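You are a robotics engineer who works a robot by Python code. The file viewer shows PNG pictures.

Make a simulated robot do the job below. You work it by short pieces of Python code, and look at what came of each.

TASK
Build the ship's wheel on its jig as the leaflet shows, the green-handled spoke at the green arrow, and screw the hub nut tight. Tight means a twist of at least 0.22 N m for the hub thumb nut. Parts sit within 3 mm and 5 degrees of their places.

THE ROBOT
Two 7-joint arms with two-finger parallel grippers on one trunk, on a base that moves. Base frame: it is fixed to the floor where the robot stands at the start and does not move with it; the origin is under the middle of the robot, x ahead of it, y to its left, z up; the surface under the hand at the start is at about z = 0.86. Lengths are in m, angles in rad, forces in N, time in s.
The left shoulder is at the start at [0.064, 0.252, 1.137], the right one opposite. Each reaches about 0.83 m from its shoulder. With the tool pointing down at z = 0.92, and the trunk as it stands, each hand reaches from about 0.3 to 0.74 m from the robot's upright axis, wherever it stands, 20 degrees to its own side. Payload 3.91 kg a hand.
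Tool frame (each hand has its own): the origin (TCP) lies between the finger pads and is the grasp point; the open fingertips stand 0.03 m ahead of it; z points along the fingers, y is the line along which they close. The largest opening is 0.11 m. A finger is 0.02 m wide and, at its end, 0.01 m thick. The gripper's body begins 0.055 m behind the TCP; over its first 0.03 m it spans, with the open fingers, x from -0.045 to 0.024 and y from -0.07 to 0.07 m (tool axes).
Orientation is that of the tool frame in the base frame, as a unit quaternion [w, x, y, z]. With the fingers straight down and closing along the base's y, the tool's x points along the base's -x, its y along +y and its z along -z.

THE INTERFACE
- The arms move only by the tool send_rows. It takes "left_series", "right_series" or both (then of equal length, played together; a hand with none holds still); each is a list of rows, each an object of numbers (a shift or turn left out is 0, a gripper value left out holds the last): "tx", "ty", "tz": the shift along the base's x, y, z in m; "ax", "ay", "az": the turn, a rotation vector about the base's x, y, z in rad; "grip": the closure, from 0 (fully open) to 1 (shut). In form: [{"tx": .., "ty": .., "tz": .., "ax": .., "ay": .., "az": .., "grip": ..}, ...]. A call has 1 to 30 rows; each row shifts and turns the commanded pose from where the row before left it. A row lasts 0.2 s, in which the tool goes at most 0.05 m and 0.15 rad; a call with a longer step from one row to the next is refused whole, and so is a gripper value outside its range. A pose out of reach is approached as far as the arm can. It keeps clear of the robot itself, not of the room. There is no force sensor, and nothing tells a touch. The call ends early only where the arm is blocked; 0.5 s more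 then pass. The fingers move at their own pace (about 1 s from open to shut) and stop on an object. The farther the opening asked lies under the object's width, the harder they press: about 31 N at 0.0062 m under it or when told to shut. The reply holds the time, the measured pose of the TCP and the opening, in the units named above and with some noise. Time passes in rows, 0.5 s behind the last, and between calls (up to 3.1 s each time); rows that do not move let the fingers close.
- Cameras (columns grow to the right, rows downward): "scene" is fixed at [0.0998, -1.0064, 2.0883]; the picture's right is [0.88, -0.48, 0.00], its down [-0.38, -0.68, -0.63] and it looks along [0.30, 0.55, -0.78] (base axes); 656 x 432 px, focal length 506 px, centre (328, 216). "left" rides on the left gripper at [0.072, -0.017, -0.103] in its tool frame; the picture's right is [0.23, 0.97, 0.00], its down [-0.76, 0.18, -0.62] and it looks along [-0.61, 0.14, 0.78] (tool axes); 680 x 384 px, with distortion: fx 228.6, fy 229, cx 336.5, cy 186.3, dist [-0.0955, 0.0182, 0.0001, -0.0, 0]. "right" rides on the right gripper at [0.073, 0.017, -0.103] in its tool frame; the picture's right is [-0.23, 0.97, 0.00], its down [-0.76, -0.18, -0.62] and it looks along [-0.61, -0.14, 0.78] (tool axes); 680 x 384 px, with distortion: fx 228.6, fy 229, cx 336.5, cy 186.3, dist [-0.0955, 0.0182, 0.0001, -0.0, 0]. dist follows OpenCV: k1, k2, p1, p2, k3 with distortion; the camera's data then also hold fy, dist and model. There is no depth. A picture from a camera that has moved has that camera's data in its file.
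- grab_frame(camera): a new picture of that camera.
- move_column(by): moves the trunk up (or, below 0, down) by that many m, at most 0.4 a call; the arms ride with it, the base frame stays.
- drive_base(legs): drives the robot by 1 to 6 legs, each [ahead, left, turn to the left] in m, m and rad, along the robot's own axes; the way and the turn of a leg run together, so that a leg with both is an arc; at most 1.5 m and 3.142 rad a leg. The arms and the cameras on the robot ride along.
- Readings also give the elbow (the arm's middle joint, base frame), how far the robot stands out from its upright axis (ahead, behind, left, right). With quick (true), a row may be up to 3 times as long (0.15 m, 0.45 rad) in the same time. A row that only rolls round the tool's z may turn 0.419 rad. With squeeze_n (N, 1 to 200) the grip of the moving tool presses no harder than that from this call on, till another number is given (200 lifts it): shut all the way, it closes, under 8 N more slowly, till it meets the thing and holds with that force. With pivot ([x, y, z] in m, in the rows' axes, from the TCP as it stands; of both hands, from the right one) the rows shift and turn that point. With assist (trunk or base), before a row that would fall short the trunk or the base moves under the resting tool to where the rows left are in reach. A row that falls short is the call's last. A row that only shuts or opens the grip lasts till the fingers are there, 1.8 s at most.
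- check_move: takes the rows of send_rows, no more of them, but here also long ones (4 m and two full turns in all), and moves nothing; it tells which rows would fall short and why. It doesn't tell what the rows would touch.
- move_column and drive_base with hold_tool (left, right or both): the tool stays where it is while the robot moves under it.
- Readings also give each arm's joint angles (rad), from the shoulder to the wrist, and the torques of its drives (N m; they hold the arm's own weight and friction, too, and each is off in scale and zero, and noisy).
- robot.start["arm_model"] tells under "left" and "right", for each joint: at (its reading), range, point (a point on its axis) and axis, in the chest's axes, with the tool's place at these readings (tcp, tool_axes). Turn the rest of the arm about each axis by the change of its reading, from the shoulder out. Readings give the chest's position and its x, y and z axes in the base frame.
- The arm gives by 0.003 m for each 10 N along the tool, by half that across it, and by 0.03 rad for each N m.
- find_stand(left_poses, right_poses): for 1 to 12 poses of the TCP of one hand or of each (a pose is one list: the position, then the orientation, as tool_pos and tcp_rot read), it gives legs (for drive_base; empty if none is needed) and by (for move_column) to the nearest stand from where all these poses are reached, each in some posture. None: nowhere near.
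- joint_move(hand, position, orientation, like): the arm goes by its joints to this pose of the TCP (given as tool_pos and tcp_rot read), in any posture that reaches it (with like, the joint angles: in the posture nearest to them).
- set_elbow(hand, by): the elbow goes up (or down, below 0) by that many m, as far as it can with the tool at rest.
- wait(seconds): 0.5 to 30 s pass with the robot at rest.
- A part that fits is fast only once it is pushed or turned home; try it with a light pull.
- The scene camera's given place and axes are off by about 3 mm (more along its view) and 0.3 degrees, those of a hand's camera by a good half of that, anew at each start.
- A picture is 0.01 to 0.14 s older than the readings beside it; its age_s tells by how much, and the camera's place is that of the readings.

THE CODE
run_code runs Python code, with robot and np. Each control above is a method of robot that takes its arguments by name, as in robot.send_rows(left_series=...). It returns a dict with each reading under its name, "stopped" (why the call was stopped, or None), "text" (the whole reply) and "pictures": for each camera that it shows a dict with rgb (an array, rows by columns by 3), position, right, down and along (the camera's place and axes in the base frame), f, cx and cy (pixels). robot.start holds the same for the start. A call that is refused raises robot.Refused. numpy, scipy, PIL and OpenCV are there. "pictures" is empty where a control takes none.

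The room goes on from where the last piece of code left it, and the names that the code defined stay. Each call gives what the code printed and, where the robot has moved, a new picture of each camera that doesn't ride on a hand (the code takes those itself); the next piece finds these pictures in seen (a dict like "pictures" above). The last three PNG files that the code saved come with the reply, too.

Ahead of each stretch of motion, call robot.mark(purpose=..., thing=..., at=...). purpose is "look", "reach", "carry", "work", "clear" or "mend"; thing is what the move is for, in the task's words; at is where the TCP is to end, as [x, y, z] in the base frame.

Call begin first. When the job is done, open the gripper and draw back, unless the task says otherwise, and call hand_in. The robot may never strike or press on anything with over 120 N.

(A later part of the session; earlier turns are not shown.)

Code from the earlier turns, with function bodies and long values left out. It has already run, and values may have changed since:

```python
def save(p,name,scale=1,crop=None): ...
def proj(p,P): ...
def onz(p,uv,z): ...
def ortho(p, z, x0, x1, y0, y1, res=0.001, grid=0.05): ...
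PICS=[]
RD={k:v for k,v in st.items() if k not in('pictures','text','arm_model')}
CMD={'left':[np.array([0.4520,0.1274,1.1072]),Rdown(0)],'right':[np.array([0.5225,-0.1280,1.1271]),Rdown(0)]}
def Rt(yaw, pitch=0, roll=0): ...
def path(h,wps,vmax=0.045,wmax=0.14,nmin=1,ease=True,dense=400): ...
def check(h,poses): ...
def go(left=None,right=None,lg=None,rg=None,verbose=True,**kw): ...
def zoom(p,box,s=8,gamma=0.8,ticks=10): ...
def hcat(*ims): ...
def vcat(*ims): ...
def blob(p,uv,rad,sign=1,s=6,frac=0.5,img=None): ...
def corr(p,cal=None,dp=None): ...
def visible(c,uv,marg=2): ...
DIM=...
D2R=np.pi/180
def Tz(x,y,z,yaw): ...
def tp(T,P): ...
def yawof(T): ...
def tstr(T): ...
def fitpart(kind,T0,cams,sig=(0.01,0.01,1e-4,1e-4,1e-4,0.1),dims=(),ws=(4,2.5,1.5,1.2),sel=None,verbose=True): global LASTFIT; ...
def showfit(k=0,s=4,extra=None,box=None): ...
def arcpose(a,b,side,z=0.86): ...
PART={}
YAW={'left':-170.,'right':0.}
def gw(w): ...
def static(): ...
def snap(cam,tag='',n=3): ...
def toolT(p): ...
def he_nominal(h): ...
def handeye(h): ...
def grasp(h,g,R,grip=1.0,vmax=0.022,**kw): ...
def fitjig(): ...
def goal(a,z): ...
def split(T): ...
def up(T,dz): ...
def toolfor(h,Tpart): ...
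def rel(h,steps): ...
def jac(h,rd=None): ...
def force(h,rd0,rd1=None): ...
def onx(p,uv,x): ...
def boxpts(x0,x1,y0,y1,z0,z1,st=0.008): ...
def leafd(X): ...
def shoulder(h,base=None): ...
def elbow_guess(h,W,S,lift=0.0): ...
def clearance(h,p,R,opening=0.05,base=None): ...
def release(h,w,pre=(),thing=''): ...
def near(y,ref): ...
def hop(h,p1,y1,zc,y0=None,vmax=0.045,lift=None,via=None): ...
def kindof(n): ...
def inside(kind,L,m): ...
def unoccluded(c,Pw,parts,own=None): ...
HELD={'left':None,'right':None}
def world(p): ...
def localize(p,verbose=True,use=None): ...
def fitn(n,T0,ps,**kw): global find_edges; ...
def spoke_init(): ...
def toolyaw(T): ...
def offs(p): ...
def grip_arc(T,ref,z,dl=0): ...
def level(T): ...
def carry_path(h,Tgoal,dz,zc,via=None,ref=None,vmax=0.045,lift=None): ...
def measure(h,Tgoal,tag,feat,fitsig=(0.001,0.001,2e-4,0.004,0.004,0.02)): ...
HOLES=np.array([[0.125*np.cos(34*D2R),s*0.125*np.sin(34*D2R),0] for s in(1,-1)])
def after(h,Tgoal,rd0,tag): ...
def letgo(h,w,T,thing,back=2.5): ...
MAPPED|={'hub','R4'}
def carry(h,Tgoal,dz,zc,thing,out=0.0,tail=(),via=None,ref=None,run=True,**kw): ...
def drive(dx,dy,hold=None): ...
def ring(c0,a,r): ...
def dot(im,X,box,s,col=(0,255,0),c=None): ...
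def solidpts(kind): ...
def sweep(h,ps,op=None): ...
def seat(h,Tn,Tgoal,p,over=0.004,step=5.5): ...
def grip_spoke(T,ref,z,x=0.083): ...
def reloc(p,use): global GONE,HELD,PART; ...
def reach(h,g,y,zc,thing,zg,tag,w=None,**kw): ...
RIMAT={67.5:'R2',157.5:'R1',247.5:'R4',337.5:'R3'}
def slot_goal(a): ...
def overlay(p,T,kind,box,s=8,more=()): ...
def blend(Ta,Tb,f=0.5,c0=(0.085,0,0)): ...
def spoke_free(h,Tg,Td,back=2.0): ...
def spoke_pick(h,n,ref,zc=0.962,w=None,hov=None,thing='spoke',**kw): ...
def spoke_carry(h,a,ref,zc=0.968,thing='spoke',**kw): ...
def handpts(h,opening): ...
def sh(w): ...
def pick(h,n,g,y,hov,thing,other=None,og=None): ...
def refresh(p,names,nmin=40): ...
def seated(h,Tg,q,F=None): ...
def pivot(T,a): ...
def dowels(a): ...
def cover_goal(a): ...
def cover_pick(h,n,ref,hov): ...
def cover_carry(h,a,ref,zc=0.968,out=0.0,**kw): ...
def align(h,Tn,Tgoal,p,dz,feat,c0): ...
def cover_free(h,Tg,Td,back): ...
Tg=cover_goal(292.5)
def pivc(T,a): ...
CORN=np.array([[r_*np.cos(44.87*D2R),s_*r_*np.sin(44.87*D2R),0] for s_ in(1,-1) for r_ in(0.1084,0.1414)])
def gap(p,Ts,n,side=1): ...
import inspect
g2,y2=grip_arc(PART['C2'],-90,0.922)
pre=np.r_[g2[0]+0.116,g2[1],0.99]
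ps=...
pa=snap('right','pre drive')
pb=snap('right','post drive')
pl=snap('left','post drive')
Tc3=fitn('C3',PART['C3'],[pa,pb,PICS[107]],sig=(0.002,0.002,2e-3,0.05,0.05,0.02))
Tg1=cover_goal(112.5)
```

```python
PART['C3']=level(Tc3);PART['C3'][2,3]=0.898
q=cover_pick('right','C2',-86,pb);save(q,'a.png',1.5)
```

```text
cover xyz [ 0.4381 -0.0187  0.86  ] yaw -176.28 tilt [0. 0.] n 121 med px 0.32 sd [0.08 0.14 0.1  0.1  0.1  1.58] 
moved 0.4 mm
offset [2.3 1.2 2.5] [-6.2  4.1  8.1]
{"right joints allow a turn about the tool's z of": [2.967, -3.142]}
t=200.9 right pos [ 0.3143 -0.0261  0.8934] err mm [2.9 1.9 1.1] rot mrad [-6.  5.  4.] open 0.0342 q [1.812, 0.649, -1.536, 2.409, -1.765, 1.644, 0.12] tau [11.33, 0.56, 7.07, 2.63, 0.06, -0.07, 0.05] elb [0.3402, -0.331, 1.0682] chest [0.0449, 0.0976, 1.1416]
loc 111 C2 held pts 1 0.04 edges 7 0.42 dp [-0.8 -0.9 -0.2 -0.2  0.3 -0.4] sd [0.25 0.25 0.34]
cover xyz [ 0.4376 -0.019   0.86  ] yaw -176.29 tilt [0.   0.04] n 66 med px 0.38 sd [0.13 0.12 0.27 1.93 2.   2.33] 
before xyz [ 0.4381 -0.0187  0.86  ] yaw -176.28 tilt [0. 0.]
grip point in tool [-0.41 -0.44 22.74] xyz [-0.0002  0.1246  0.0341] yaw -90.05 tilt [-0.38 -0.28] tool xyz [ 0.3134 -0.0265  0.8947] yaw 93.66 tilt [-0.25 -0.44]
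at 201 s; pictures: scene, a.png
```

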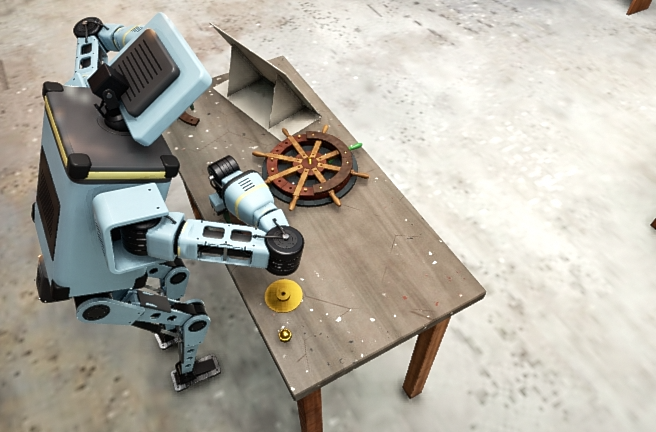

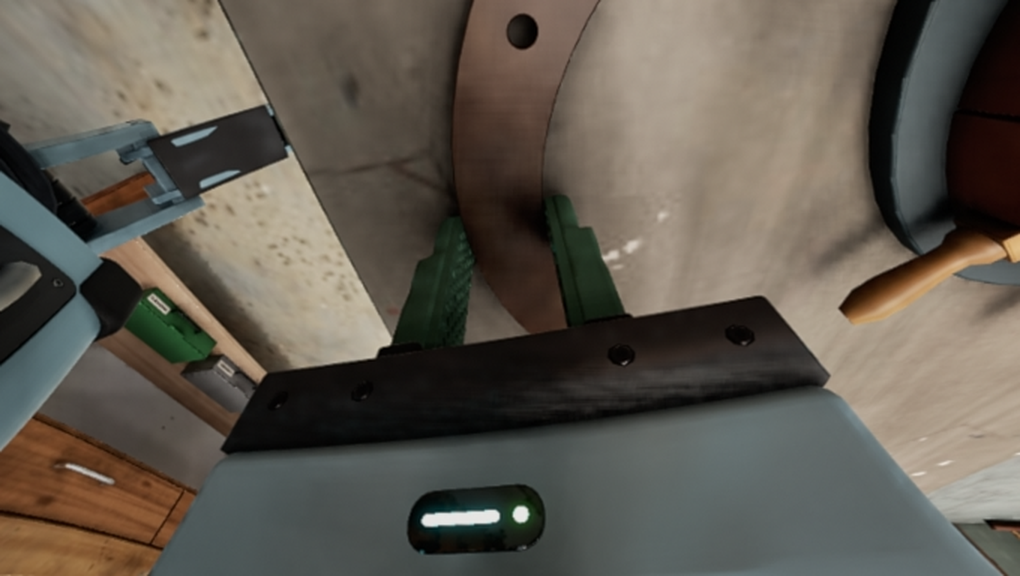

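```python
print(RIMAT,dowels(202.5))
Tg,H,Tn=cover_carry('right',202.5,-67.5,out=0.0007)
```

```text
{67.5: 'R2', 157.5: 'R1', 247.5: 'R4', 337.5: 'R3'} [[ 0.5462 -0.0487  0.8973]
 [ 0.4927  0.0806  0.8977]]
xyz [0.6152 0.0556 0.8975] yaw -157.52 tilt [ 0. -0.] 0.14000339648187152
10 yaw -67.6 [0.4994 0.0082 0.9487] every row is in reach {'hand': 0.179, 'wrist': 0.232, 'fore': 0.289} reach 0.466
[(9, 6.0, ['R1', 'R4', 'C3'])]
10 yaw -67.6 [0.4994 0.0082 0.9487] every row is in reach {'hand': 0.179, 'wrist': 0.232, 'fore': 0.289} reach 0.466
{"right joints allow a turn about the tool's z of": [3.665, -2.269]}
t=203.3 right pos [0.5015 0.0083 0.9506] err mm [2.1 0.1 1.9] rot mrad [-3.  2. 12.] open 0.0341 q [1.96, 0.449, -1.443, 1.702, -1.634, 1.676, -0.724] tau [15.74, -0.17, 9.42, 1.04, -0.09, -0.12, 0.06] elb [0.3793, -0.2715, 1.111] chest [0.0451, 0.0975, 1.1412]
loc 112 C2 over pts 3 0.08 edges 650 0.27 dp [-0.5  0.1 -0.1  0.2 -0.2  1.6] sd [0.13 0.16 0.13]
cover xyz [0.6163 0.0564 0.9157] yaw -156.81 tilt [-0.1  -0.22] n 61 med px 0.26 sd [0.12 0.11 0.19 3.15 3.95 1.96] 
slip mm [[0.05, -0.21, -0.05], [0.05, -0.14, 0.04]]
feature error mm (goal-now) [[-2.32, 0.03, -17.65], [-0.71, 0.7, -18.05]] dyaw -0.71
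at 203 s; pictures: scene, over.png
```

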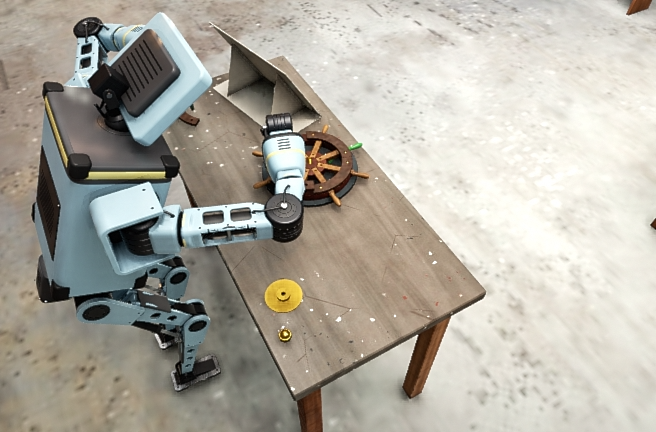

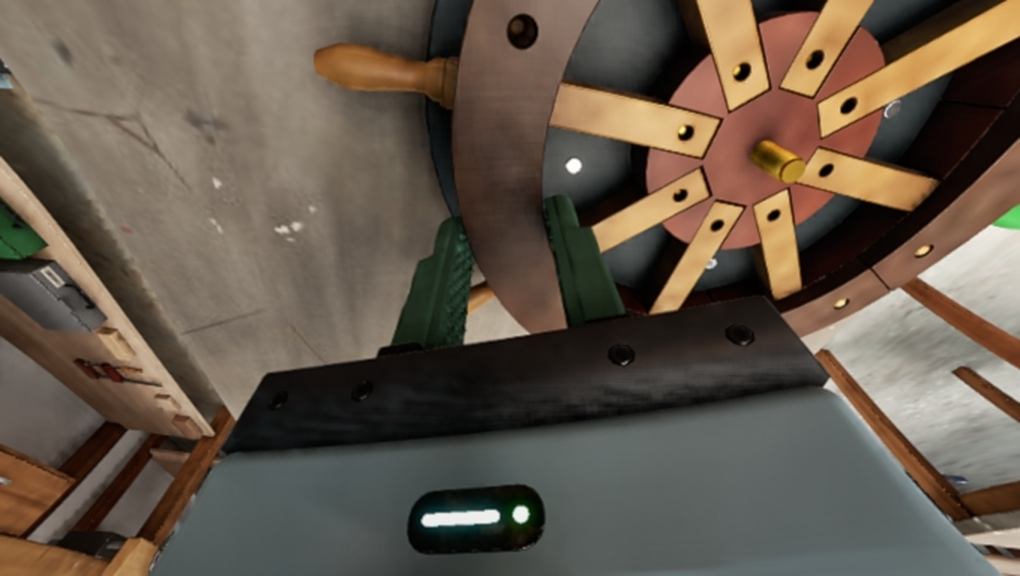

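```python
def gap0(Ts,T4_,side=1):
    s_=-side;nrm=T4_[:3,:3]@np.array([-np.sin(44.87*D2R),s_*np.cos(44.87*D2R),0]);A_,B_=(CORN[:2],CORN[2:]) if side>0 else (CORN[2:],CORN[:2])
    return ((tp(Ts,A_)-tp(T4_,B_))@nrm*1000).round(2)
print('gap at goal',gap0(Tg,PART['C3'],1),'now',gap0(Tn,PART['C3'],1))
for n in('R1','R4'):
    T=fitn(n,PART[n],[pa,pb],sig=(0.0008,0.0008,1e-4,1e-4,1e-4,0.008),ws=(2,1.3));print(n,((tp(T,HOLES)-tp(PART[n],HOLES))*1000).round(2))
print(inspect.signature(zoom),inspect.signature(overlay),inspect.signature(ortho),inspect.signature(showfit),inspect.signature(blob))
d=dowels(202.5);ims=[]
for p_ in(pa,pb):
    c_=corr(p_)
    for k in(0,1):
        X=d[k].copy();X[2]=0.908;print(proj(c_,X[None]))
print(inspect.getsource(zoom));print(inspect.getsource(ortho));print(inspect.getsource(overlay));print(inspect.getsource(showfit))
```

```text
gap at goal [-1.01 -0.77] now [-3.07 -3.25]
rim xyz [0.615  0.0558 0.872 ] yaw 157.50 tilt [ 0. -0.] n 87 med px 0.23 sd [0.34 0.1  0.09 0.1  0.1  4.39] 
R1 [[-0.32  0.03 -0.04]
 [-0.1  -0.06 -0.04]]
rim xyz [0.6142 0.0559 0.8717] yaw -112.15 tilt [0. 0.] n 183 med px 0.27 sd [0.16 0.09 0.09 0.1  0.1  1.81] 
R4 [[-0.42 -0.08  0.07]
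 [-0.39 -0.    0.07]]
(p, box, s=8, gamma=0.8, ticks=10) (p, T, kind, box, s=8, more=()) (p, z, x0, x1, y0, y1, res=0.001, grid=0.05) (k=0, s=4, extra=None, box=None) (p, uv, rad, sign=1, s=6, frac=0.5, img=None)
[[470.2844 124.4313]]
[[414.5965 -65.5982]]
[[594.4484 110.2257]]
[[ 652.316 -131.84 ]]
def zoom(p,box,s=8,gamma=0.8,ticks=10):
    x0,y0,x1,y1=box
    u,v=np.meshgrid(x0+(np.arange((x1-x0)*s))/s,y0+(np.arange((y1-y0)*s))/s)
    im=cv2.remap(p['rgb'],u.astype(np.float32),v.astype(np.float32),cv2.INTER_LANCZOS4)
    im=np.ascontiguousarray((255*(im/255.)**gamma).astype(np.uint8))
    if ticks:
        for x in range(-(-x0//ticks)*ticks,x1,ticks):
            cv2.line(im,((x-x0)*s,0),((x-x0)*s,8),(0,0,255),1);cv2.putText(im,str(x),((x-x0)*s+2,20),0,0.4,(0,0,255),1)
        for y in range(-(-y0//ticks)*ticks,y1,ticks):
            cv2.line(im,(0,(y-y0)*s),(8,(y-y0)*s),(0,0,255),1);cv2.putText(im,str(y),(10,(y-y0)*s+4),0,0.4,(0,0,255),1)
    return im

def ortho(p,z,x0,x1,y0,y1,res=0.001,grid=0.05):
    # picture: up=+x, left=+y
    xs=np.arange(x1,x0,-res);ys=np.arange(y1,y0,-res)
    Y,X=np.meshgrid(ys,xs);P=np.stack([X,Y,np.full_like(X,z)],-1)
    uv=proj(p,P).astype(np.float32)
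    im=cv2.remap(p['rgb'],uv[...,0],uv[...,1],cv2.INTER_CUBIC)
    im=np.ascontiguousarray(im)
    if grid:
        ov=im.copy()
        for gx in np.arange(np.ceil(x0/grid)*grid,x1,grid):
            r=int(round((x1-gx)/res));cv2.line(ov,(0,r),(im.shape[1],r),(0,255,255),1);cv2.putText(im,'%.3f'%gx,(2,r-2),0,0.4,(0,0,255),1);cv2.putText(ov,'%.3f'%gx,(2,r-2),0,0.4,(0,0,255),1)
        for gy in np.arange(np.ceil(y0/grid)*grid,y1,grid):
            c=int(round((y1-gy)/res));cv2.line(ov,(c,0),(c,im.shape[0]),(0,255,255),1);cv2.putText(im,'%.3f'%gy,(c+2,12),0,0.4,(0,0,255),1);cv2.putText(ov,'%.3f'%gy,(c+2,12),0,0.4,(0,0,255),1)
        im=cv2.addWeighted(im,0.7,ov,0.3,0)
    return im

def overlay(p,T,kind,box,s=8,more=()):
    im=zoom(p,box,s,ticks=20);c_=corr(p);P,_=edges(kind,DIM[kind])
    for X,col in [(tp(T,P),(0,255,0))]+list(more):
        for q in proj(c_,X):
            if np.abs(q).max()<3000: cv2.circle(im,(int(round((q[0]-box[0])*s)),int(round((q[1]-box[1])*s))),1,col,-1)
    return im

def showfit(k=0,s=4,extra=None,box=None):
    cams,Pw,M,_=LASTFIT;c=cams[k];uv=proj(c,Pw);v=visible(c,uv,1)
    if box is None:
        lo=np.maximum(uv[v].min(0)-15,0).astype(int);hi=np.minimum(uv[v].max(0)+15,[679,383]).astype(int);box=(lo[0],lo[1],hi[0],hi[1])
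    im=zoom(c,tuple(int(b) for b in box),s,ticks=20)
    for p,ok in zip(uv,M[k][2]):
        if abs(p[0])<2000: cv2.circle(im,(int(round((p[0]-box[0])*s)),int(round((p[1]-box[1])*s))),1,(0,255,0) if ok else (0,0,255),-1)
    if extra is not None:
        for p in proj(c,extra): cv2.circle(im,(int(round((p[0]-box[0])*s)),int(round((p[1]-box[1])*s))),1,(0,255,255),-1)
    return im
at 203 s; pictures: none, as the robot has not moved
```

```python
def circ(cn,r,n=40):
    a=np.linspace(0,2*np.pi,n,endpoint=False);return np.array(cn)+np.c_[r*np.cos(a),r*np.sin(a),0*a]
print(DIM)
X=np.r_[d[0][:2],0.908];X0=np.r_[d[0][:2],0.898]
a_=overlay(pa,PART['C3'],'cover',(450,100,530,160),12,more=[(circ(X,0.003),(0,0,255)),(circ(X0,0.004),(0,255,255))])
b_=overlay(pb,PART['C3'],'cover',(570,90,650,150),12,more=[(circ(X,0.003),(0,0,255)),(circ(X0,0.004),(0,255,255))])
save(vcat([a_,b_]),'a.png')
```

```text
{'hub': {'R': 0.0547, 'r0': 0.0264, 'w': 0.0095, 'h': 0.0251, 'fl': 0.008}, 'rim': {'ri': 0.1083, 'ro': 0.1415, 'a': 44.85, 'w': 0.0097, 'h': 0.0257, 'fl': 0.008, 'rh': 0.0045}, 'cover': {'ri': 0.1084, 'ro': 0.1414, 'a': 44.87, 'h': 0.0116, 'rh': 0.0046}, 'spoke': {'x0': 0.0278, 'x1': 0.1477, 'w': 0.0088, 'h': 0.0177, 'rh': 0.0035}, 'plate': {'R': 0.05, 't': 0.004, 'rb': 0.015, 'h': 0.014, 'rh': 0.0065}, 'jig': {'R': 0.16, 'h': 0.01, 's': 0.0095, 'hs': 0.016}}
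Traceback (most recent call last):
  File "code105", line 7, in <module>
    save(vcat([a_,b_]),'a.png')
         ~~~~^^^^^^^^^
  File "code13", line 16, in vcat
    w=max(i.shape[1] for i in ims);return np.concatenate([np.pad(i,((0,6),(0,w-i.shape[1]),(0,0))) for i in ims],0)
  File "code13", line 16, in <genexpr>
    w=max(i.shape[1] for i in ims);return np.concatenate([np.pad(i,((0,6),(0,w-i.shape[1]),(0,0))) for i in ims],0)
          ^^^^^^^
AttributeError: 'list' object has no attribute 'shape'
at 203 s; pictures: none, as the robot has not moved
```

```python
save(vcat(a_,b_),'a.png')
```

```text
at 203 s; pictures: a.png
```

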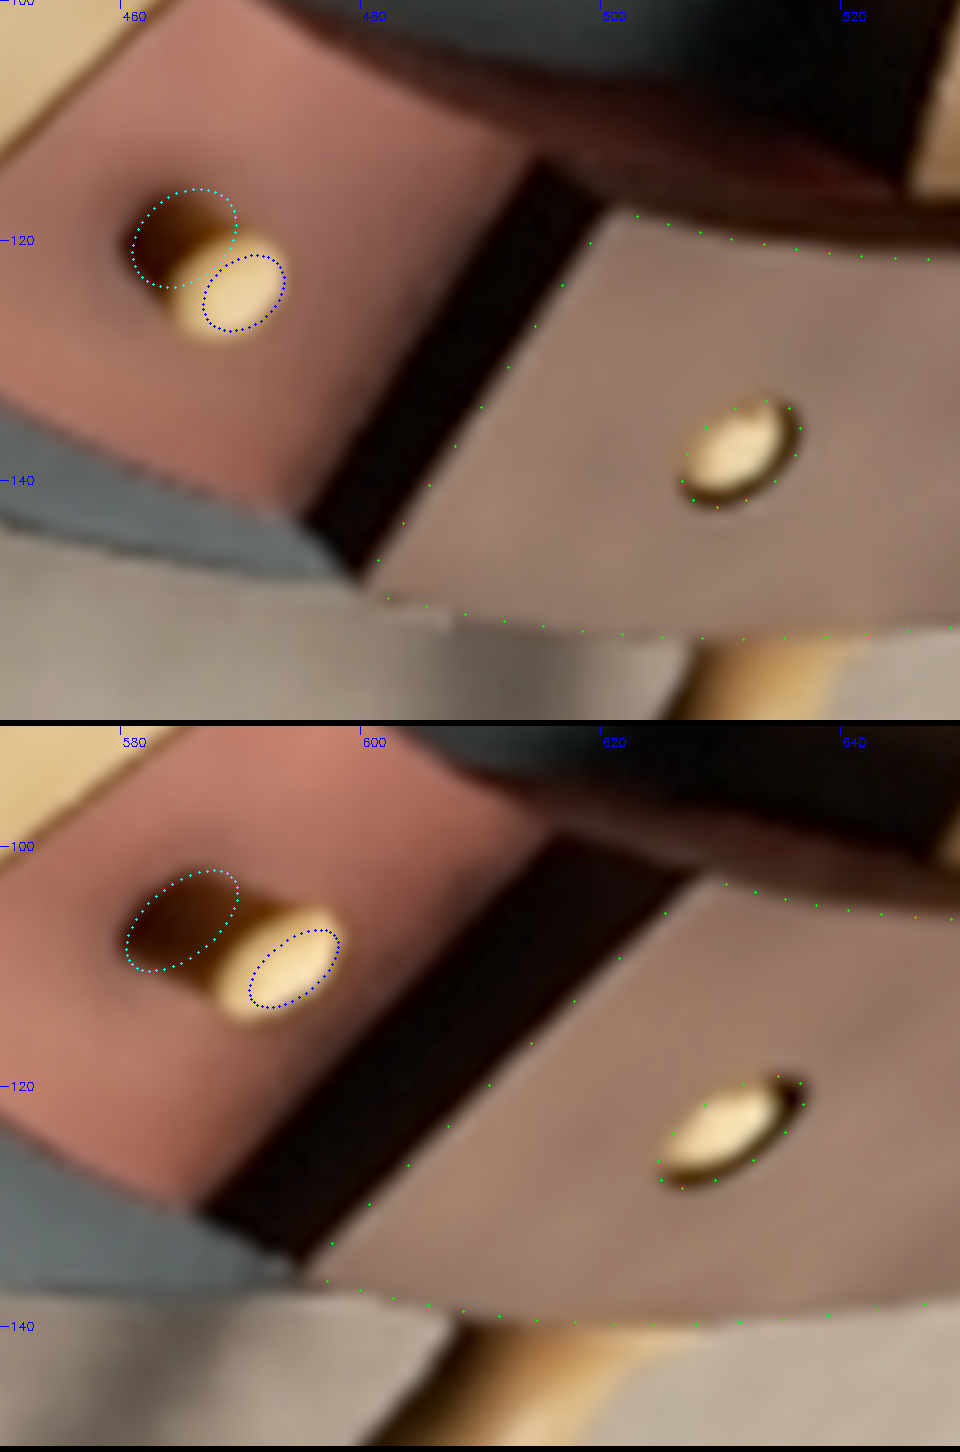

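```python
df=np.array([0.5458,-0.0489,0.8973]);dn_=np.array([0.4926,0.0806,0.8977])
uch=np.array([-0.383,0.924,0]);uo=np.array([-0.924,-0.383,0]);a202=(np.cos(202.5*D2R),np.sin(202.5*D2R))
Tg=arcpose(df,dn_,a202,0.8975)
Tb=arcpose(df+0.0007*uch+0.00075*uo,dn_+0.0007*uch,a202,0.8975)
print(gap0(Tg,PART['C3'],1),gap0(Tb,PART['C3'],1),(tp(Tb,HOLES)-tp(Tg,HOLES))*1000)
H,Tn=align('right',Tn,Tb,H,0.0142,HOLES,(0.125,0,0));print('gap',gap0(Tn,PART['C3'],1),'corner z',tp(Tn,CORN)[:,2],'holes-dowels',((tp(Tn,HOLES)-np.array([df,dn_]))*1000).round(2))
```

```text
[-0.7  -0.38] [0.25 0.75] [[-0.9614  0.3618  0.    ]
 [-0.2678  0.6446  0.    ]]
align [ -2.65   1.15 -17.78] dyaw -1.18
{"right joints allow a turn about the tool's z of": [3.665, -2.269]}
t=204.3 right pos [0.4983 0.0092 0.9463] err mm [ 1.6 -0.2  1.1] rot mrad [-5.  3.  6.] open 0.0341 q [1.953, 0.449, -1.445, 1.712, -1.639, 1.672, -0.689] tau [16.03, 0.01, 9.52, 0.79, 0.03, -0.06, -0.04] elb [0.3743, -0.273, 1.1079] chest [0.045, 0.0976, 1.1412]
loc 113 C2 aligned pts 3 0.04 edges 639 0.27 dp [-0.3  0.6 -1.3  0.9 -0.7  1. ] sd [0.13 0.15 0.14]
cover xyz [0.6142 0.0551 0.9127] yaw -158.20 tilt [-0.1  -0.19] n 63 med px 0.27 sd [0.12 0.11 0.19 3.21 3.96 2.07] 
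slip mm [[0.01, -0.06, -0.05], [0.01, -0.05, 0.06]]
feature error mm (goal-now) [[0.84, -0.17, -14.71], [0.32, -0.38, -15.04]] dyaw 0.23
gap [1.   1.63] corner z [0.9122 0.9121 0.9127 0.9127] holes-dowels [[-1.79  0.64 14.87]
 [-0.52  0.94 14.88]]
at 204 s; pictures: scene
```

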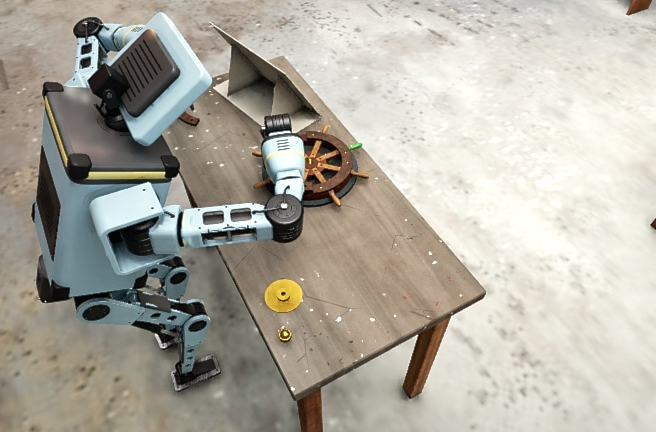

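```python
rd0=RD
go(right=rel('right',[(0.25,-0.2,-2.6,0.1),(0,0,-0.7),(0.9,-0.7,-0.3,0.4),(0,0,-1.5),(0,0,-4.5),(0,0,-4.5),(0,0,-4.5)]));YAW['right']+=0.5
q,Td=after('right',Tg,rd0,'C2 down');save(q,'a.png',1.5)
Ts2=fitn('C2',up(Tg,0.0005),[q],sig=(0.002,0.002,2e-3,0.05,0.05,0.02));print((tp(Ts2,HOLES)-tp(Tg,HOLES))*1000,tstr(toolT(q)))
```

```text
{"right joints allow a turn about the tool's z of": [3.665, -2.269]}
t=206.0 right pos [0.4999 0.0089 0.9315] err mm [2.  0.4 4.9] rot mrad [-1.  6.  9.] open 0.0341 q [1.929, 0.449, -1.457, 1.702, -1.66, 1.649, -0.71] tau [13.16, 0.17, 6.28, 0.27, -0.67, -0.14, 0.11] elb [0.3755, -0.2733, 1.1005] chest [0.0446, 0.0964, 1.143]
wrench [ 0.91  0.84 -9.09 -0.32 -0.5  -0.15]
loc 114 C2 down pts 3 0.07 edges 604 0.28 dp [-0.5  0.2  0.3  0.6 -1.2  2. ] sd [0.13 0.14 0.12]
cover xyz [0.6153 0.056  0.8976] yaw -157.65 tilt [0.12 0.25] n 63 med px 0.33 sd [ 0.22  0.1   0.54  6.36 17.23  3.52] 
by hand pose, now-goal mm [[0.2, 0.8, -0.3], [0.1, 0.8, 0.9]]  by fit [[0.2, 0.8, 0.7], [0.2, 0.7, 0.2]]
cover xyz [0.615  0.0569 0.8947] yaw -157.13 tilt [2.17 0.88] n 61 med px 0.34 sd [ 0.19  0.11  0.47  7.01 29.5   2.79] 
[[ 1.0215  1.0465  1.3575]
 [-0.1815  0.5458  1.4439]] xyz [0.5    0.0089 0.9325] yaw 112.32 tilt [-0.21  0.07]
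at 206 s; pictures: scene, a.png
```

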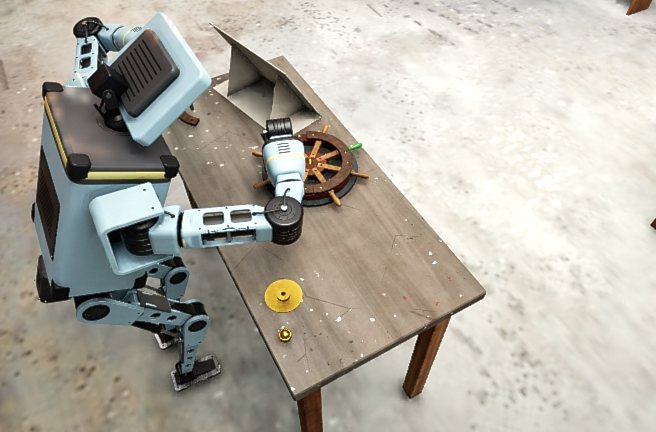

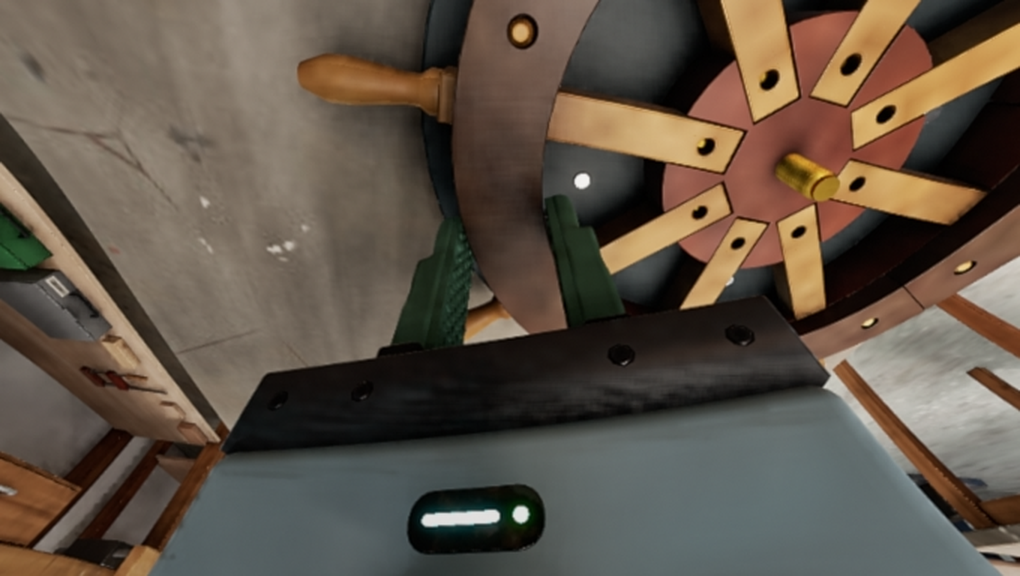

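```python
release('right',0.046,[(0.2,-1.2,3.5)],'cover arc');HELD['right']=None;PART['C2']=level(Td)
p=snap('right','C2 free');localize(p)
PART['C2']=fitn('C2',Tz(Td[0,3],Td[1,3],0.898,yawof(Td)),[p],sig=(0.001,0.001,5e-4,1e-3,1e-3,0.01));print(((tp(PART['C2'],HOLES)-tp(Tg,HOLES))*1000).round(1));MAPPED.add('C2')
print('gap to C3',gap0(PART['C2'],PART['C3'],1))
Tg1=cover_goal(112.5);print('C1 goal gaps',gap0(Tg1,PART['C2'],1),gap0(Tg1,PART['C4'],-1))
save(p,'a.png',1.5)
s=snap('scene','plate look');save(zoom(s,(245,265,325,355),10),'b.png')
```

```text
{"right joints allow a turn about the tool's z of": [3.665, -2.269]}
t=207.0 right pos [0.5004 0.0076 0.931 ] err mm [2.3 0.3 0.9] rot mrad [-11.   2.   7.] open 0.046 q [1.932, 0.449, -1.461, 1.705, -1.663, 1.653, -0.707] tau [15.8, 0.47, 9.09, 1.61, 0.04, -0.05, -0.02] elb [0.3784, -0.2732, 1.1009] chest [0.0461, 0.0961, 1.1421]
loc 115 C2 free pts 3 0.08 edges 606 0.30 dp [-0.1 -0.1  0.3  0.7 -1.9  1.7] sd [0.13 0.14 0.12]
cover xyz [0.6153 0.0562 0.8981] yaw -157.58 tilt [0.   0.01] n 88 med px 0.32 sd [0.08 0.1  0.29 0.99 1.   1.63] 
[[0.4 0.9 0.6]
 [0.3 0.8 0.6]]
gap to C3 [-0.76 -0.48]
C1 goal gaps [-0.25 -0.28] [-0.27  0.22]
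at 207 s; pictures: scene, a.png, b.png
```

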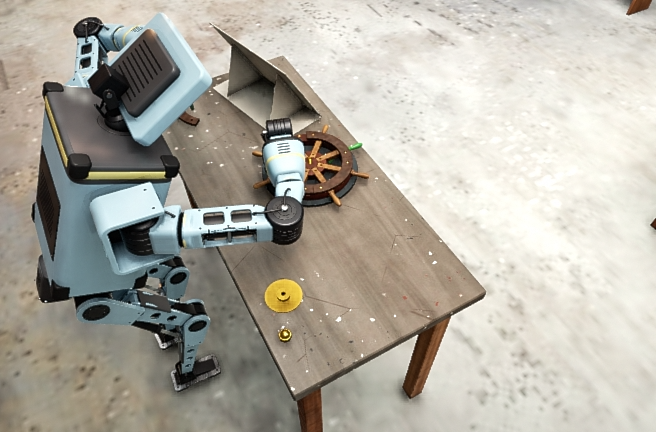

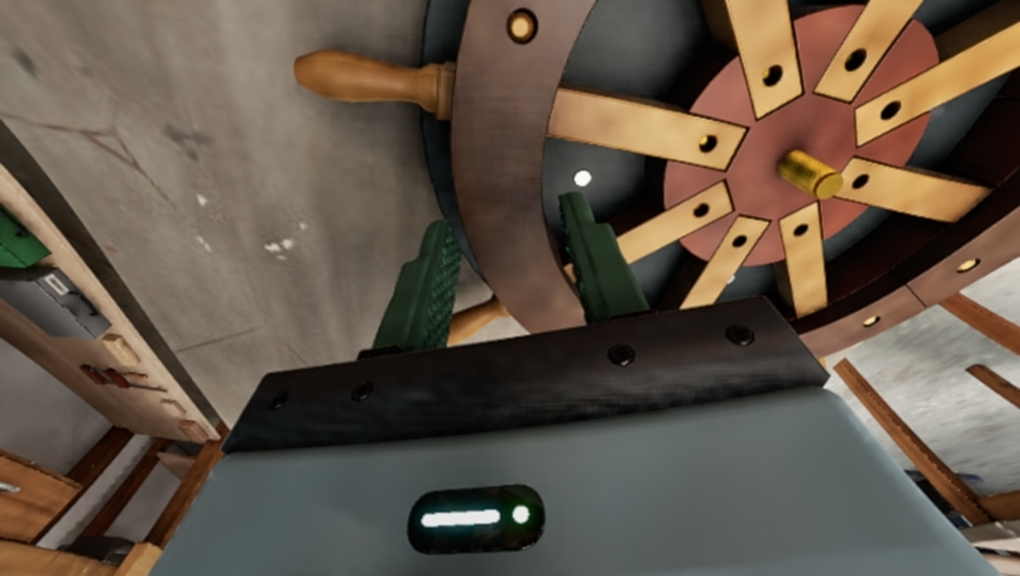

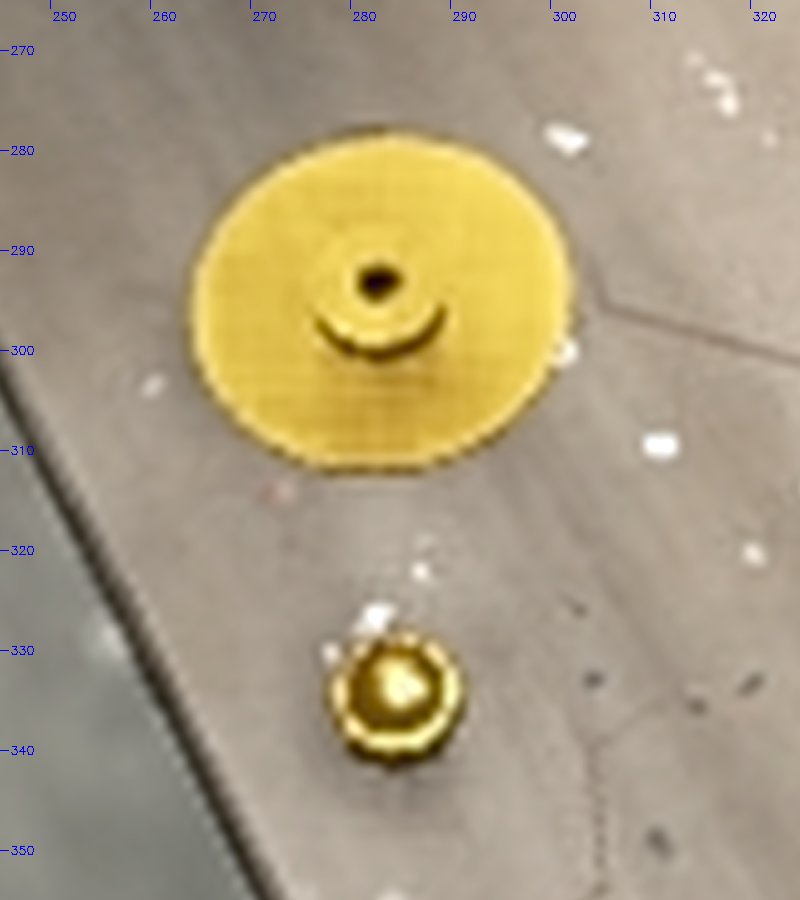

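```python
cs=corr(s);print(onz(cs,np.array([283.2,295.0]),0.863),onz(cs,np.array([282.8,293.2]),0.872),onz(cs,np.array([284.5,335]),0.872))
Xp=np.array([0.328,-0.335,0.865]);Xn=np.array([0.278,-0.445,0.872]);ims=[]
for i,p_ in enumerate(PICS):
    if p_['cam']=='scene': continue
    c_=corr(p_);uv=proj(c_,np.array([Xp,Xn]));v=visible(c_,uv,8)
    if v.any(): print(i,p_['tag'],v,uv.round(0).tolist(),np.linalg.norm(c_['position']-Xp).round(2))
```

```text
[ 0.3284 -0.3315  0.863 ] [ 0.3282 -0.3309  0.872 ] [ 0.278  -0.4444  0.872 ]
1 start [ True  True] [[185.0, 51.0], [99.0, 38.0]] 0.43
29 R2 hover [ True False] [[137.0, 96.0], [-31.0, 87.0]] 0.24
30 R2 held [ True False] [[98.0, 122.0], [-134.0, 117.0]] 0.21
69 S6 hover [ True  True] [[135.0, 170.0], [261.0, 195.0]] 0.27
70 S6 held [ True  True] [[110.0, 190.0], [252.0, 218.0]] 0.25
74 S7 hover [ True  True] [[93.0, 166.0], [216.0, 191.0]] 0.3
75 S7 held [ True  True] [[65.0, 186.0], [202.0, 214.0]] 0.28
76 S7 over [ True  True] [[602.0, 279.0], [657.0, 289.0]] 0.61
77 S7 down [ True False] [[617.0, 291.0], [680.0, 302.0]] 0.6
78 S7 free [ True False] [[617.0, 291.0], [680.0, 302.0]] 0.6
91 C4 over [ True  True] [[111.0, 298.0], [111.0, 319.0]] 0.67
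92 C4 aligned [ True  True] [[110.0, 300.0], [110.0, 321.0]] 0.67
93 C4 down [ True  True] [[108.0, 307.0], [109.0, 327.0]] 0.67
94 C4 press [ True  True] [[108.0, 307.0], [109.0, 328.0]] 0.67
95 C4 pull [ True  True] [[108.0, 306.0], [108.0, 326.0]] 0.67
96 C4 free [ True  True] [[108.0, 306.0], [108.0, 327.0]] 0.67
at 207 s; pictures: none, as the robot has not moved
```

```python
DIM['plate'].update(R=0.052,t=0.003,rb=0.018,h=0.012,rh=0.0066)
Tp0=Tz(0.3284,-0.3315,0.86,0)
use=[PICS[i] for i in(29,30,69,70,74)]+[s]
Tp=fitpart('plate',Tp0,[corr(p_) for p_ in use],sig=(0.004,0.004,1e-4,1e-4,1e-4,1e-3),dims=('R','t','rb','h','rh'),ws=(5,3,2,1.5))
ims=[showfit(k,6) for k in(0,1,2,3)]
save(vcat(hcat(*ims[:2]),hcat(*ims[2:])),'a.png')
save(hcat(zoom(PICS[69],(235,170,290,220),10),zoom(PICS[70],(225,190,280,240),10)),'b.png')
```

```text
plate xyz [ 0.3284 -0.331   0.86  ] yaw -0.00 tilt [-0. -0.] n 565 med px 0.19 sd [0.04 0.05 0.1  0.1  0.1  1.  ] {'R': np.float64(0.05186), 't': np.float64(0.00236), 'rb': np.float64(0.01901), 'h': np.float64(0.01254), 'rh': np.float64(0.00632)}
at 207 s; pictures: b.png
```

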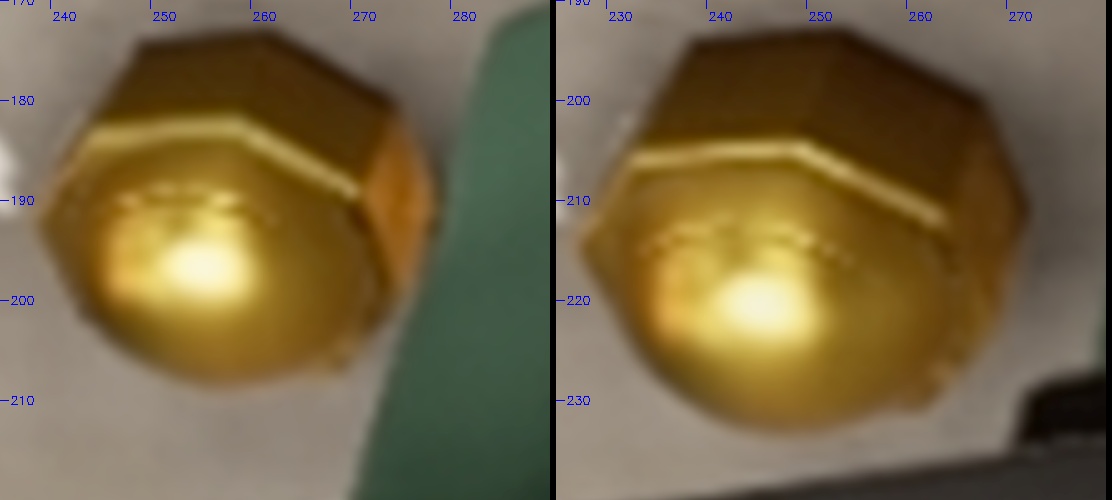

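```python
DIM['plate'].update(R=0.05186,t=0.0025,rb=0.019,h=0.0125,rh=0.0065);PART['plate']=Tp
ims=[showfit(k,4) for k in(0,1,2,3)];print([i.shape for i in ims])
save(vcat(hcat(*ims[:2]),hcat(*ims[2:])),'pl.png')
```

```text
[(660, 668, 3), (744, 784, 3), (488, 576, 3), (516, 664, 3)]
at 207 s; pictures: pl.png
```

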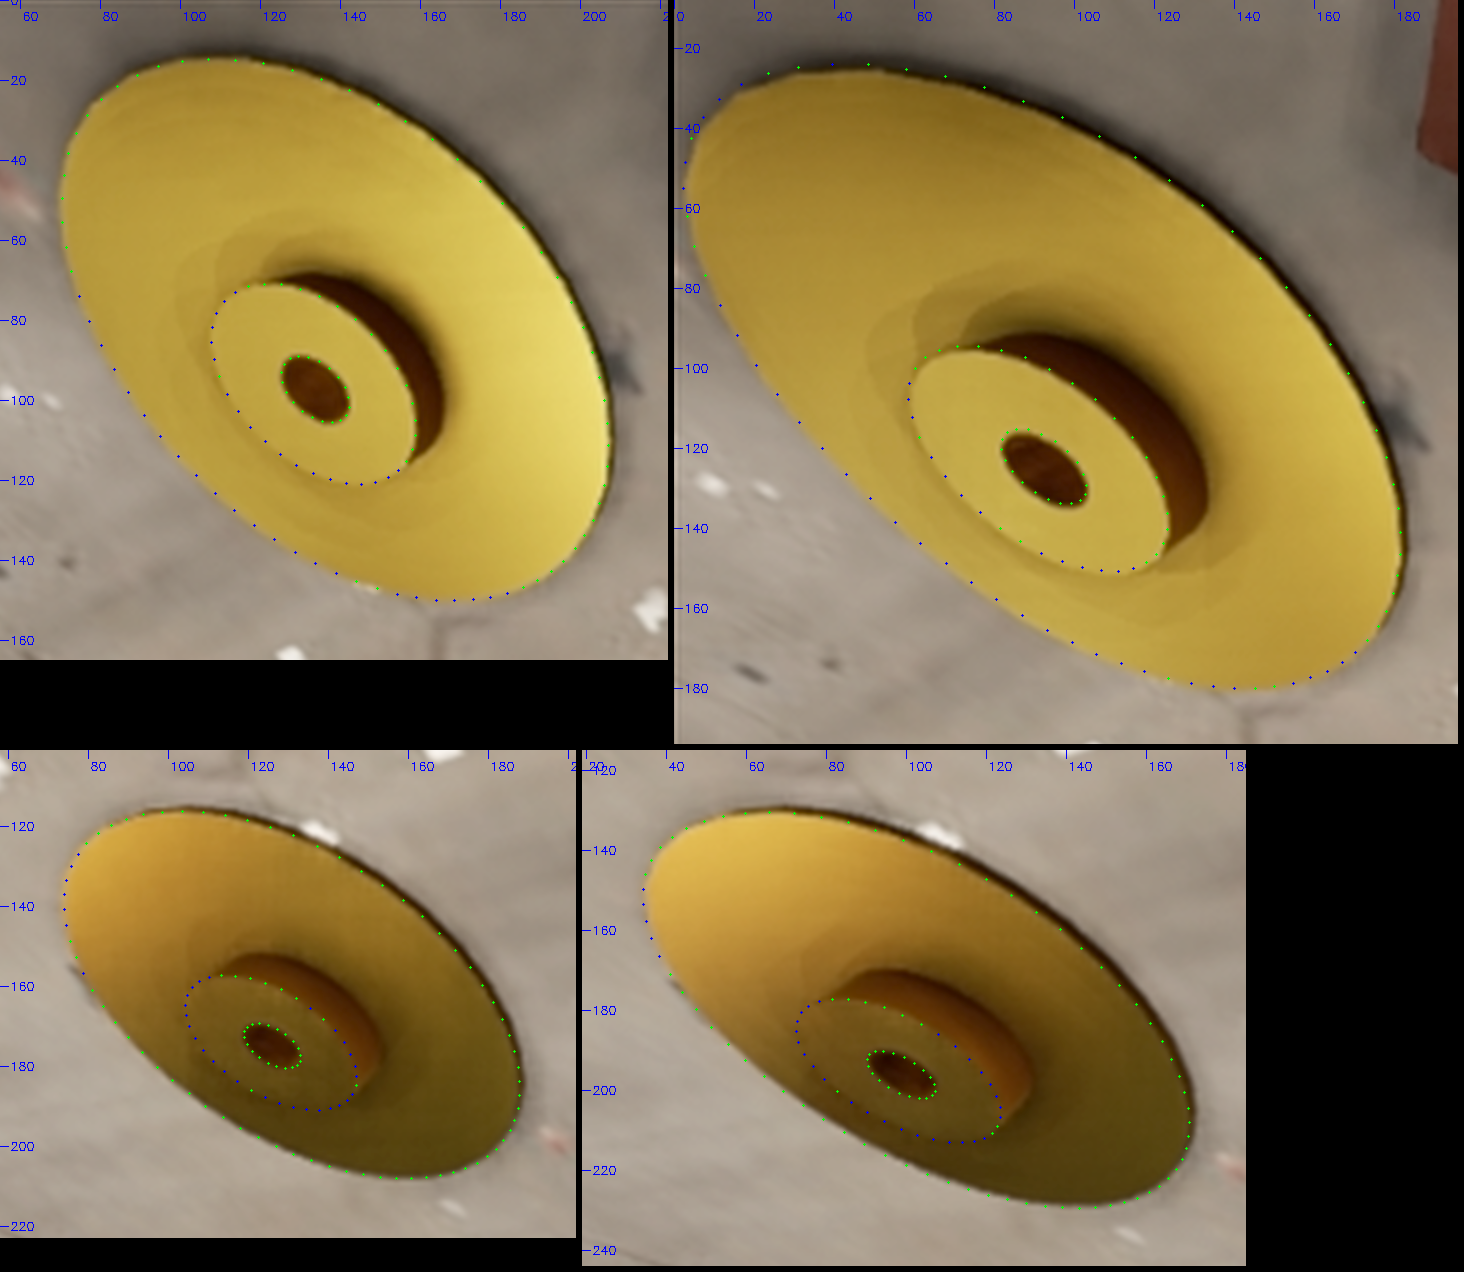

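```python
DIM['plate'].update(t=0.0028,h=0.0127)
g1,y1=grip_arc(PART['C1'],90,0.922)
psl=path('left',[(np.r_[0.333,0.50,0.985],Rt(YAW['left']+0.55*(y1-YAW['left']))),(np.r_[0.332,0.55,0.955],Rt(y1-15)),(g1,Rt(y1))],wmax=0.148)
gp=np.array([0.3284,-0.331,0.925]);yp=-67.0
psr=hop('right',gp,yp,0.975,vmax=0.03)
print(len(psl),len(psr),check('left',psl),check('right',psr),sweep('right',psr),sweep('left',psl,0.046))
print(min(min(list(clearance('left',a_,b_,0.046).values())[:3]) for a_,b_ in psl))
```

```text
23 16 every row is in reach every row is in reach [(0, 6.0, ['C2'])] []
0.147
at 207 s; pictures: scene
```

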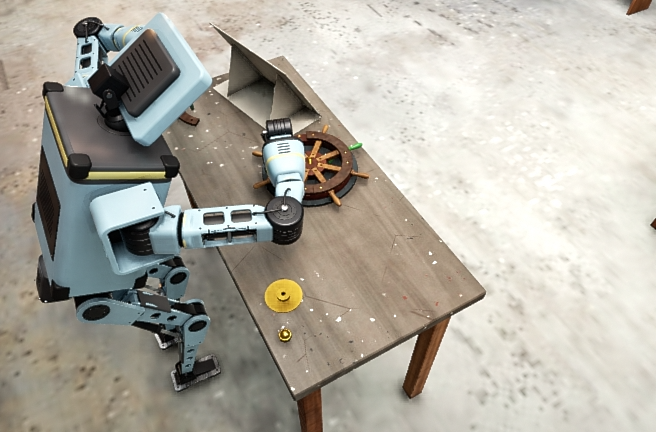

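```python
psr=hop('right',gp,yp,0.975,vmax=0.0215);print(len(psr))
robot.mark(purpose='reach',thing='cover arc',at=[float(g1[0]),float(g1[1]),0.8935])
go(left=psl,right=psr,lg=[None]*3+[gw(0.046)],rg=[None]*8+[gw(0.052)]);YAW['left']=y1;YAW['right']=yp
hl=snap('left','C1 hover');localize(hl);hr=snap('right','plate hover');localize(hr);save(hl,'a.png',1.5);save(hr,'b.png',1.5)
```

```text
22
{"left joints allow a turn about the tool's z of": [5.061, -0.873], "right joints allow a turn about the tool's z of": [4.189, -1.571]}
t=212.1 left pos [0.3295 0.557  0.9206] err mm [-2.4  1.8 -1.4] rot mrad [ 4.  1. 10.] open 0.0461 q [2.215, 1.702, -1.787, 2.222, 1.52, -1.546, 2.112] tau [4.94, -2.07, 6.61, 0.78, -0.01, 0.07, -0.13] elb [0.0461, 0.6834, 1.1212] chest [0.0464, 0.0969, 1.1396]
t=212.1 right pos [ 0.3303 -0.3299  0.9267] err mm [1.9 1.1 1.7] rot mrad [-7.  4.  3.] open 0.0522 q [1.815, 1.656, -1.395, 2.3, -1.597, 1.52, -1.326] tau [4.94, 2.37, 8.27, 0.33, 0.07, -0.06, 0.02] elb [0.0697, -0.4913, 1.1331] chest [0.0464, 0.0969, 1.1396]
loc 117 C1 hover pts 5 0.07 edges 0 0.00 dp [-1.3 -1.7 -0.4 -0.6  0.6  0.7] sd [0.18 0.21 0.27]
loc 118 plate hover pts 3 0.06 edges 0 0.00 dp [ 2.1  0.9  0.9  0.2 -1.  -0.1] sd [0.26 0.24 0.45]
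at 212 s; pictures: scene, a.png, b.png
```

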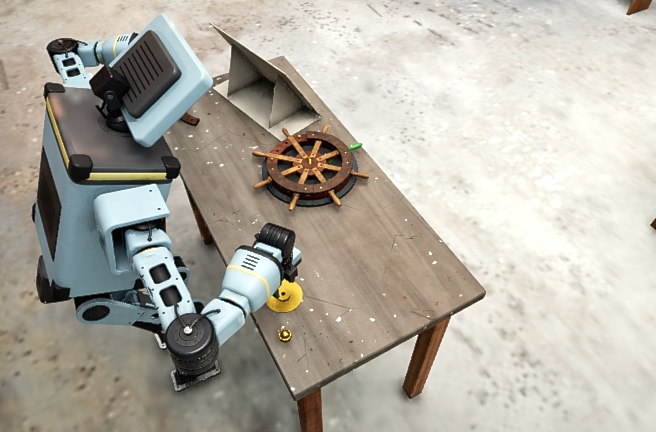

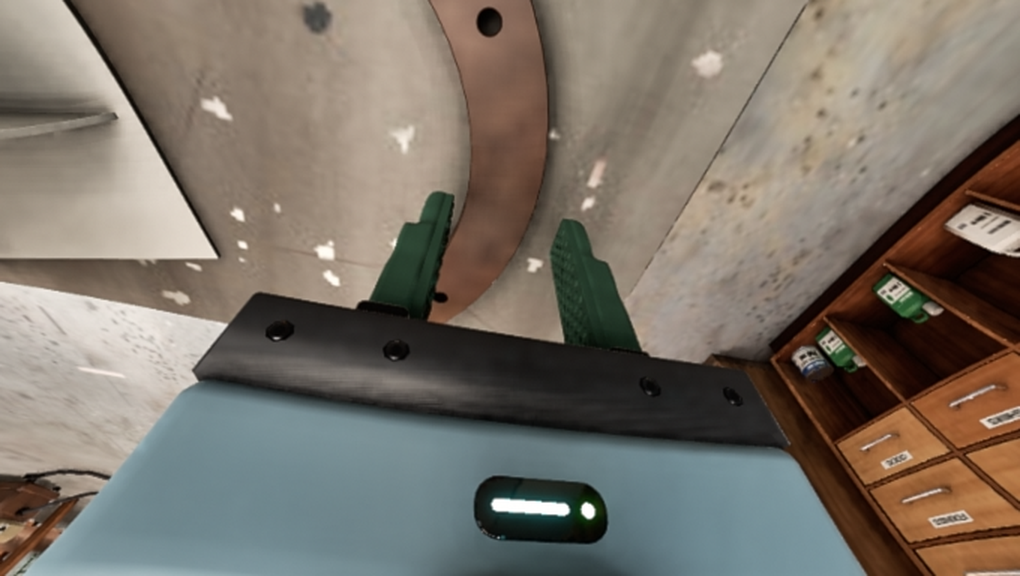

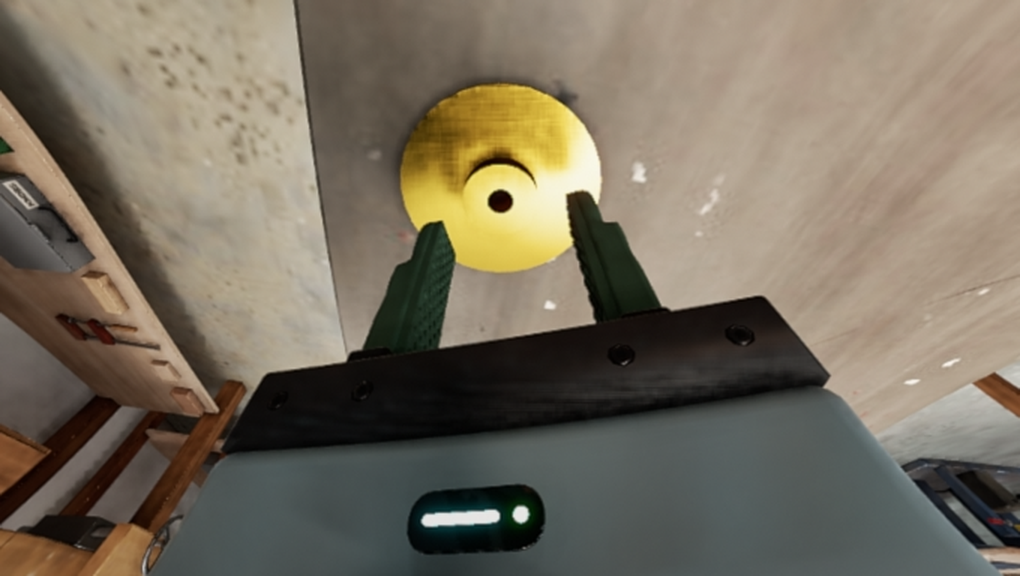

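```python
q=cover_pick('left','C1',91,hl);save(q,'a.png',1.5)
Tg=cover_goal(112.5)
ps=carry('left',Tg,0.0165,0.968,'cover arc',run=False,tail=(0.007,0.006),ref=22.5,out=0.002)
for a_,b_ in ps: print(a_.round(3),clearance('left',a_,b_,0.046))
print(sweep('left',ps))
```

```text
cover xyz [0.4567 0.5549 0.86  ] yaw -179.45 tilt [0. 0.] n 97 med px 0.43 sd [0.1  0.12 0.1  0.1  0.1  2.13] 
moved 1.5 mm
offset [-1.9 -0.3 -1.1] [3.5 1.7 7.9]
{"left joints allow a turn about the tool's z of": [5.061, -0.873]}
t=213.9 left pos [0.3324 0.5561 0.8937] err mm [-1.5  2.1 -0.4] rot mrad [ 3.  0. 10.] open 0.0346 q [2.138, 1.677, -1.847, 2.201, 1.456, -1.438, 2.112] tau [5.86, -0.89, 6.93, 1.07, 0.01, 0.05, -0.04] elb [0.0541, 0.6831, 1.1283] chest [0.0441, 0.0961, 1.1468]
loc 119 C1 held pts 2 0.06 edges 0 0.00 dp [ 0.5 -0.9 -0.5 -0.3  0.1 -0.4] sd [0.22 0.22 0.32]
cover xyz [0.4559 0.5564 0.8603] yaw -178.81 tilt [-0.01  0.02] n 64 med px 0.36 sd [0.13 0.13 0.27 1.94 2.   2.44] 
before xyz [0.4567 0.5549 0.86  ] yaw -179.45 tilt [0. 0.]
grip point in tool [ 0.31  1.28 20.81] xyz [-0.0008 -0.1237  0.0327] yaw 89.47 tilt [-0.21  0.03] tool xyz [0.3322 0.554  0.893 ] yaw -89.35 tilt [-0.02  0.19]
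15 yaw 22.2 [0.5669 0.1721 0.9468] every row is in reach {'hand': 0.009, 'wrist': 0.049, 'fore': 0.049} reach 0.536
[0.334 0.553 0.918] {'hand': 0.144, 'wrist': 0.167, 'fore': 0.219, 'reach': 0.343}
[0.34  0.544 0.953] {'hand': 0.148, 'wrist': 0.163, 'fore': 0.214, 'reach': 0.341}
[0.36  0.511 0.963] {'hand': 0.113, 'wrist': 0.152, 'fore': 0.197, 'reach': 0.341}
[0.383 0.474 0.968] {'hand': 0.088, 'wrist': 0.14, 'fore': 0.176, 'reach': 0.346}
[0.406 0.436 0.968] {'hand': 0.08, 'wrist': 0.127, 'fore': 0.156, 'reach': 0.357}
[0.429 0.398 0.968] {'hand': 0.091, 'wrist': 0.115, 'fore': 0.137, 'reach': 0.372}
[0.452 0.36  0.968] {'hand': 0.079, 'wrist': 0.102, 'fore': 0.119, 'reach': 0.392}
[0.475 0.322 0.968] {'hand': 0.048, 'wrist': 0.09, 'fore': 0.102, 'reach': 0.415}
[0.498 0.285 0.968] {'hand': 0.009, 'wrist': 0.077, 'fore': 0.087, 'reach': 0.442}
[0.521 0.247 0.968] {'hand': 0.029, 'wrist': 0.064, 'fore': 0.074, 'reach': 0.472}
[0.544 0.209 0.967] {'hand': 0.052, 'wrist': 0.053, 'fore': 0.062, 'reach': 0.503}
[0.56  0.183 0.965] {'hand': 0.05, 'wrist': 0.052, 'fore': 0.054, 'reach': 0.526}
[0.567 0.172 0.96 ] {'hand': 0.05, 'wrist': 0.053, 'fore': 0.051, 'reach': 0.536}
[0.567 0.172 0.953] {'hand': 0.054, 'wrist': 0.05, 'fore': 0.05, 'reach': 0.536}
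[0.567 0.172 0.947] {'hand': 0.057, 'wrist': 0.049, 'fore': 0.049, 'reach': 0.536}
[(14, 6.0, ['R1', 'R2', 'C2', 'C4'])]
at 214 s; pictures: scene, a.png
```

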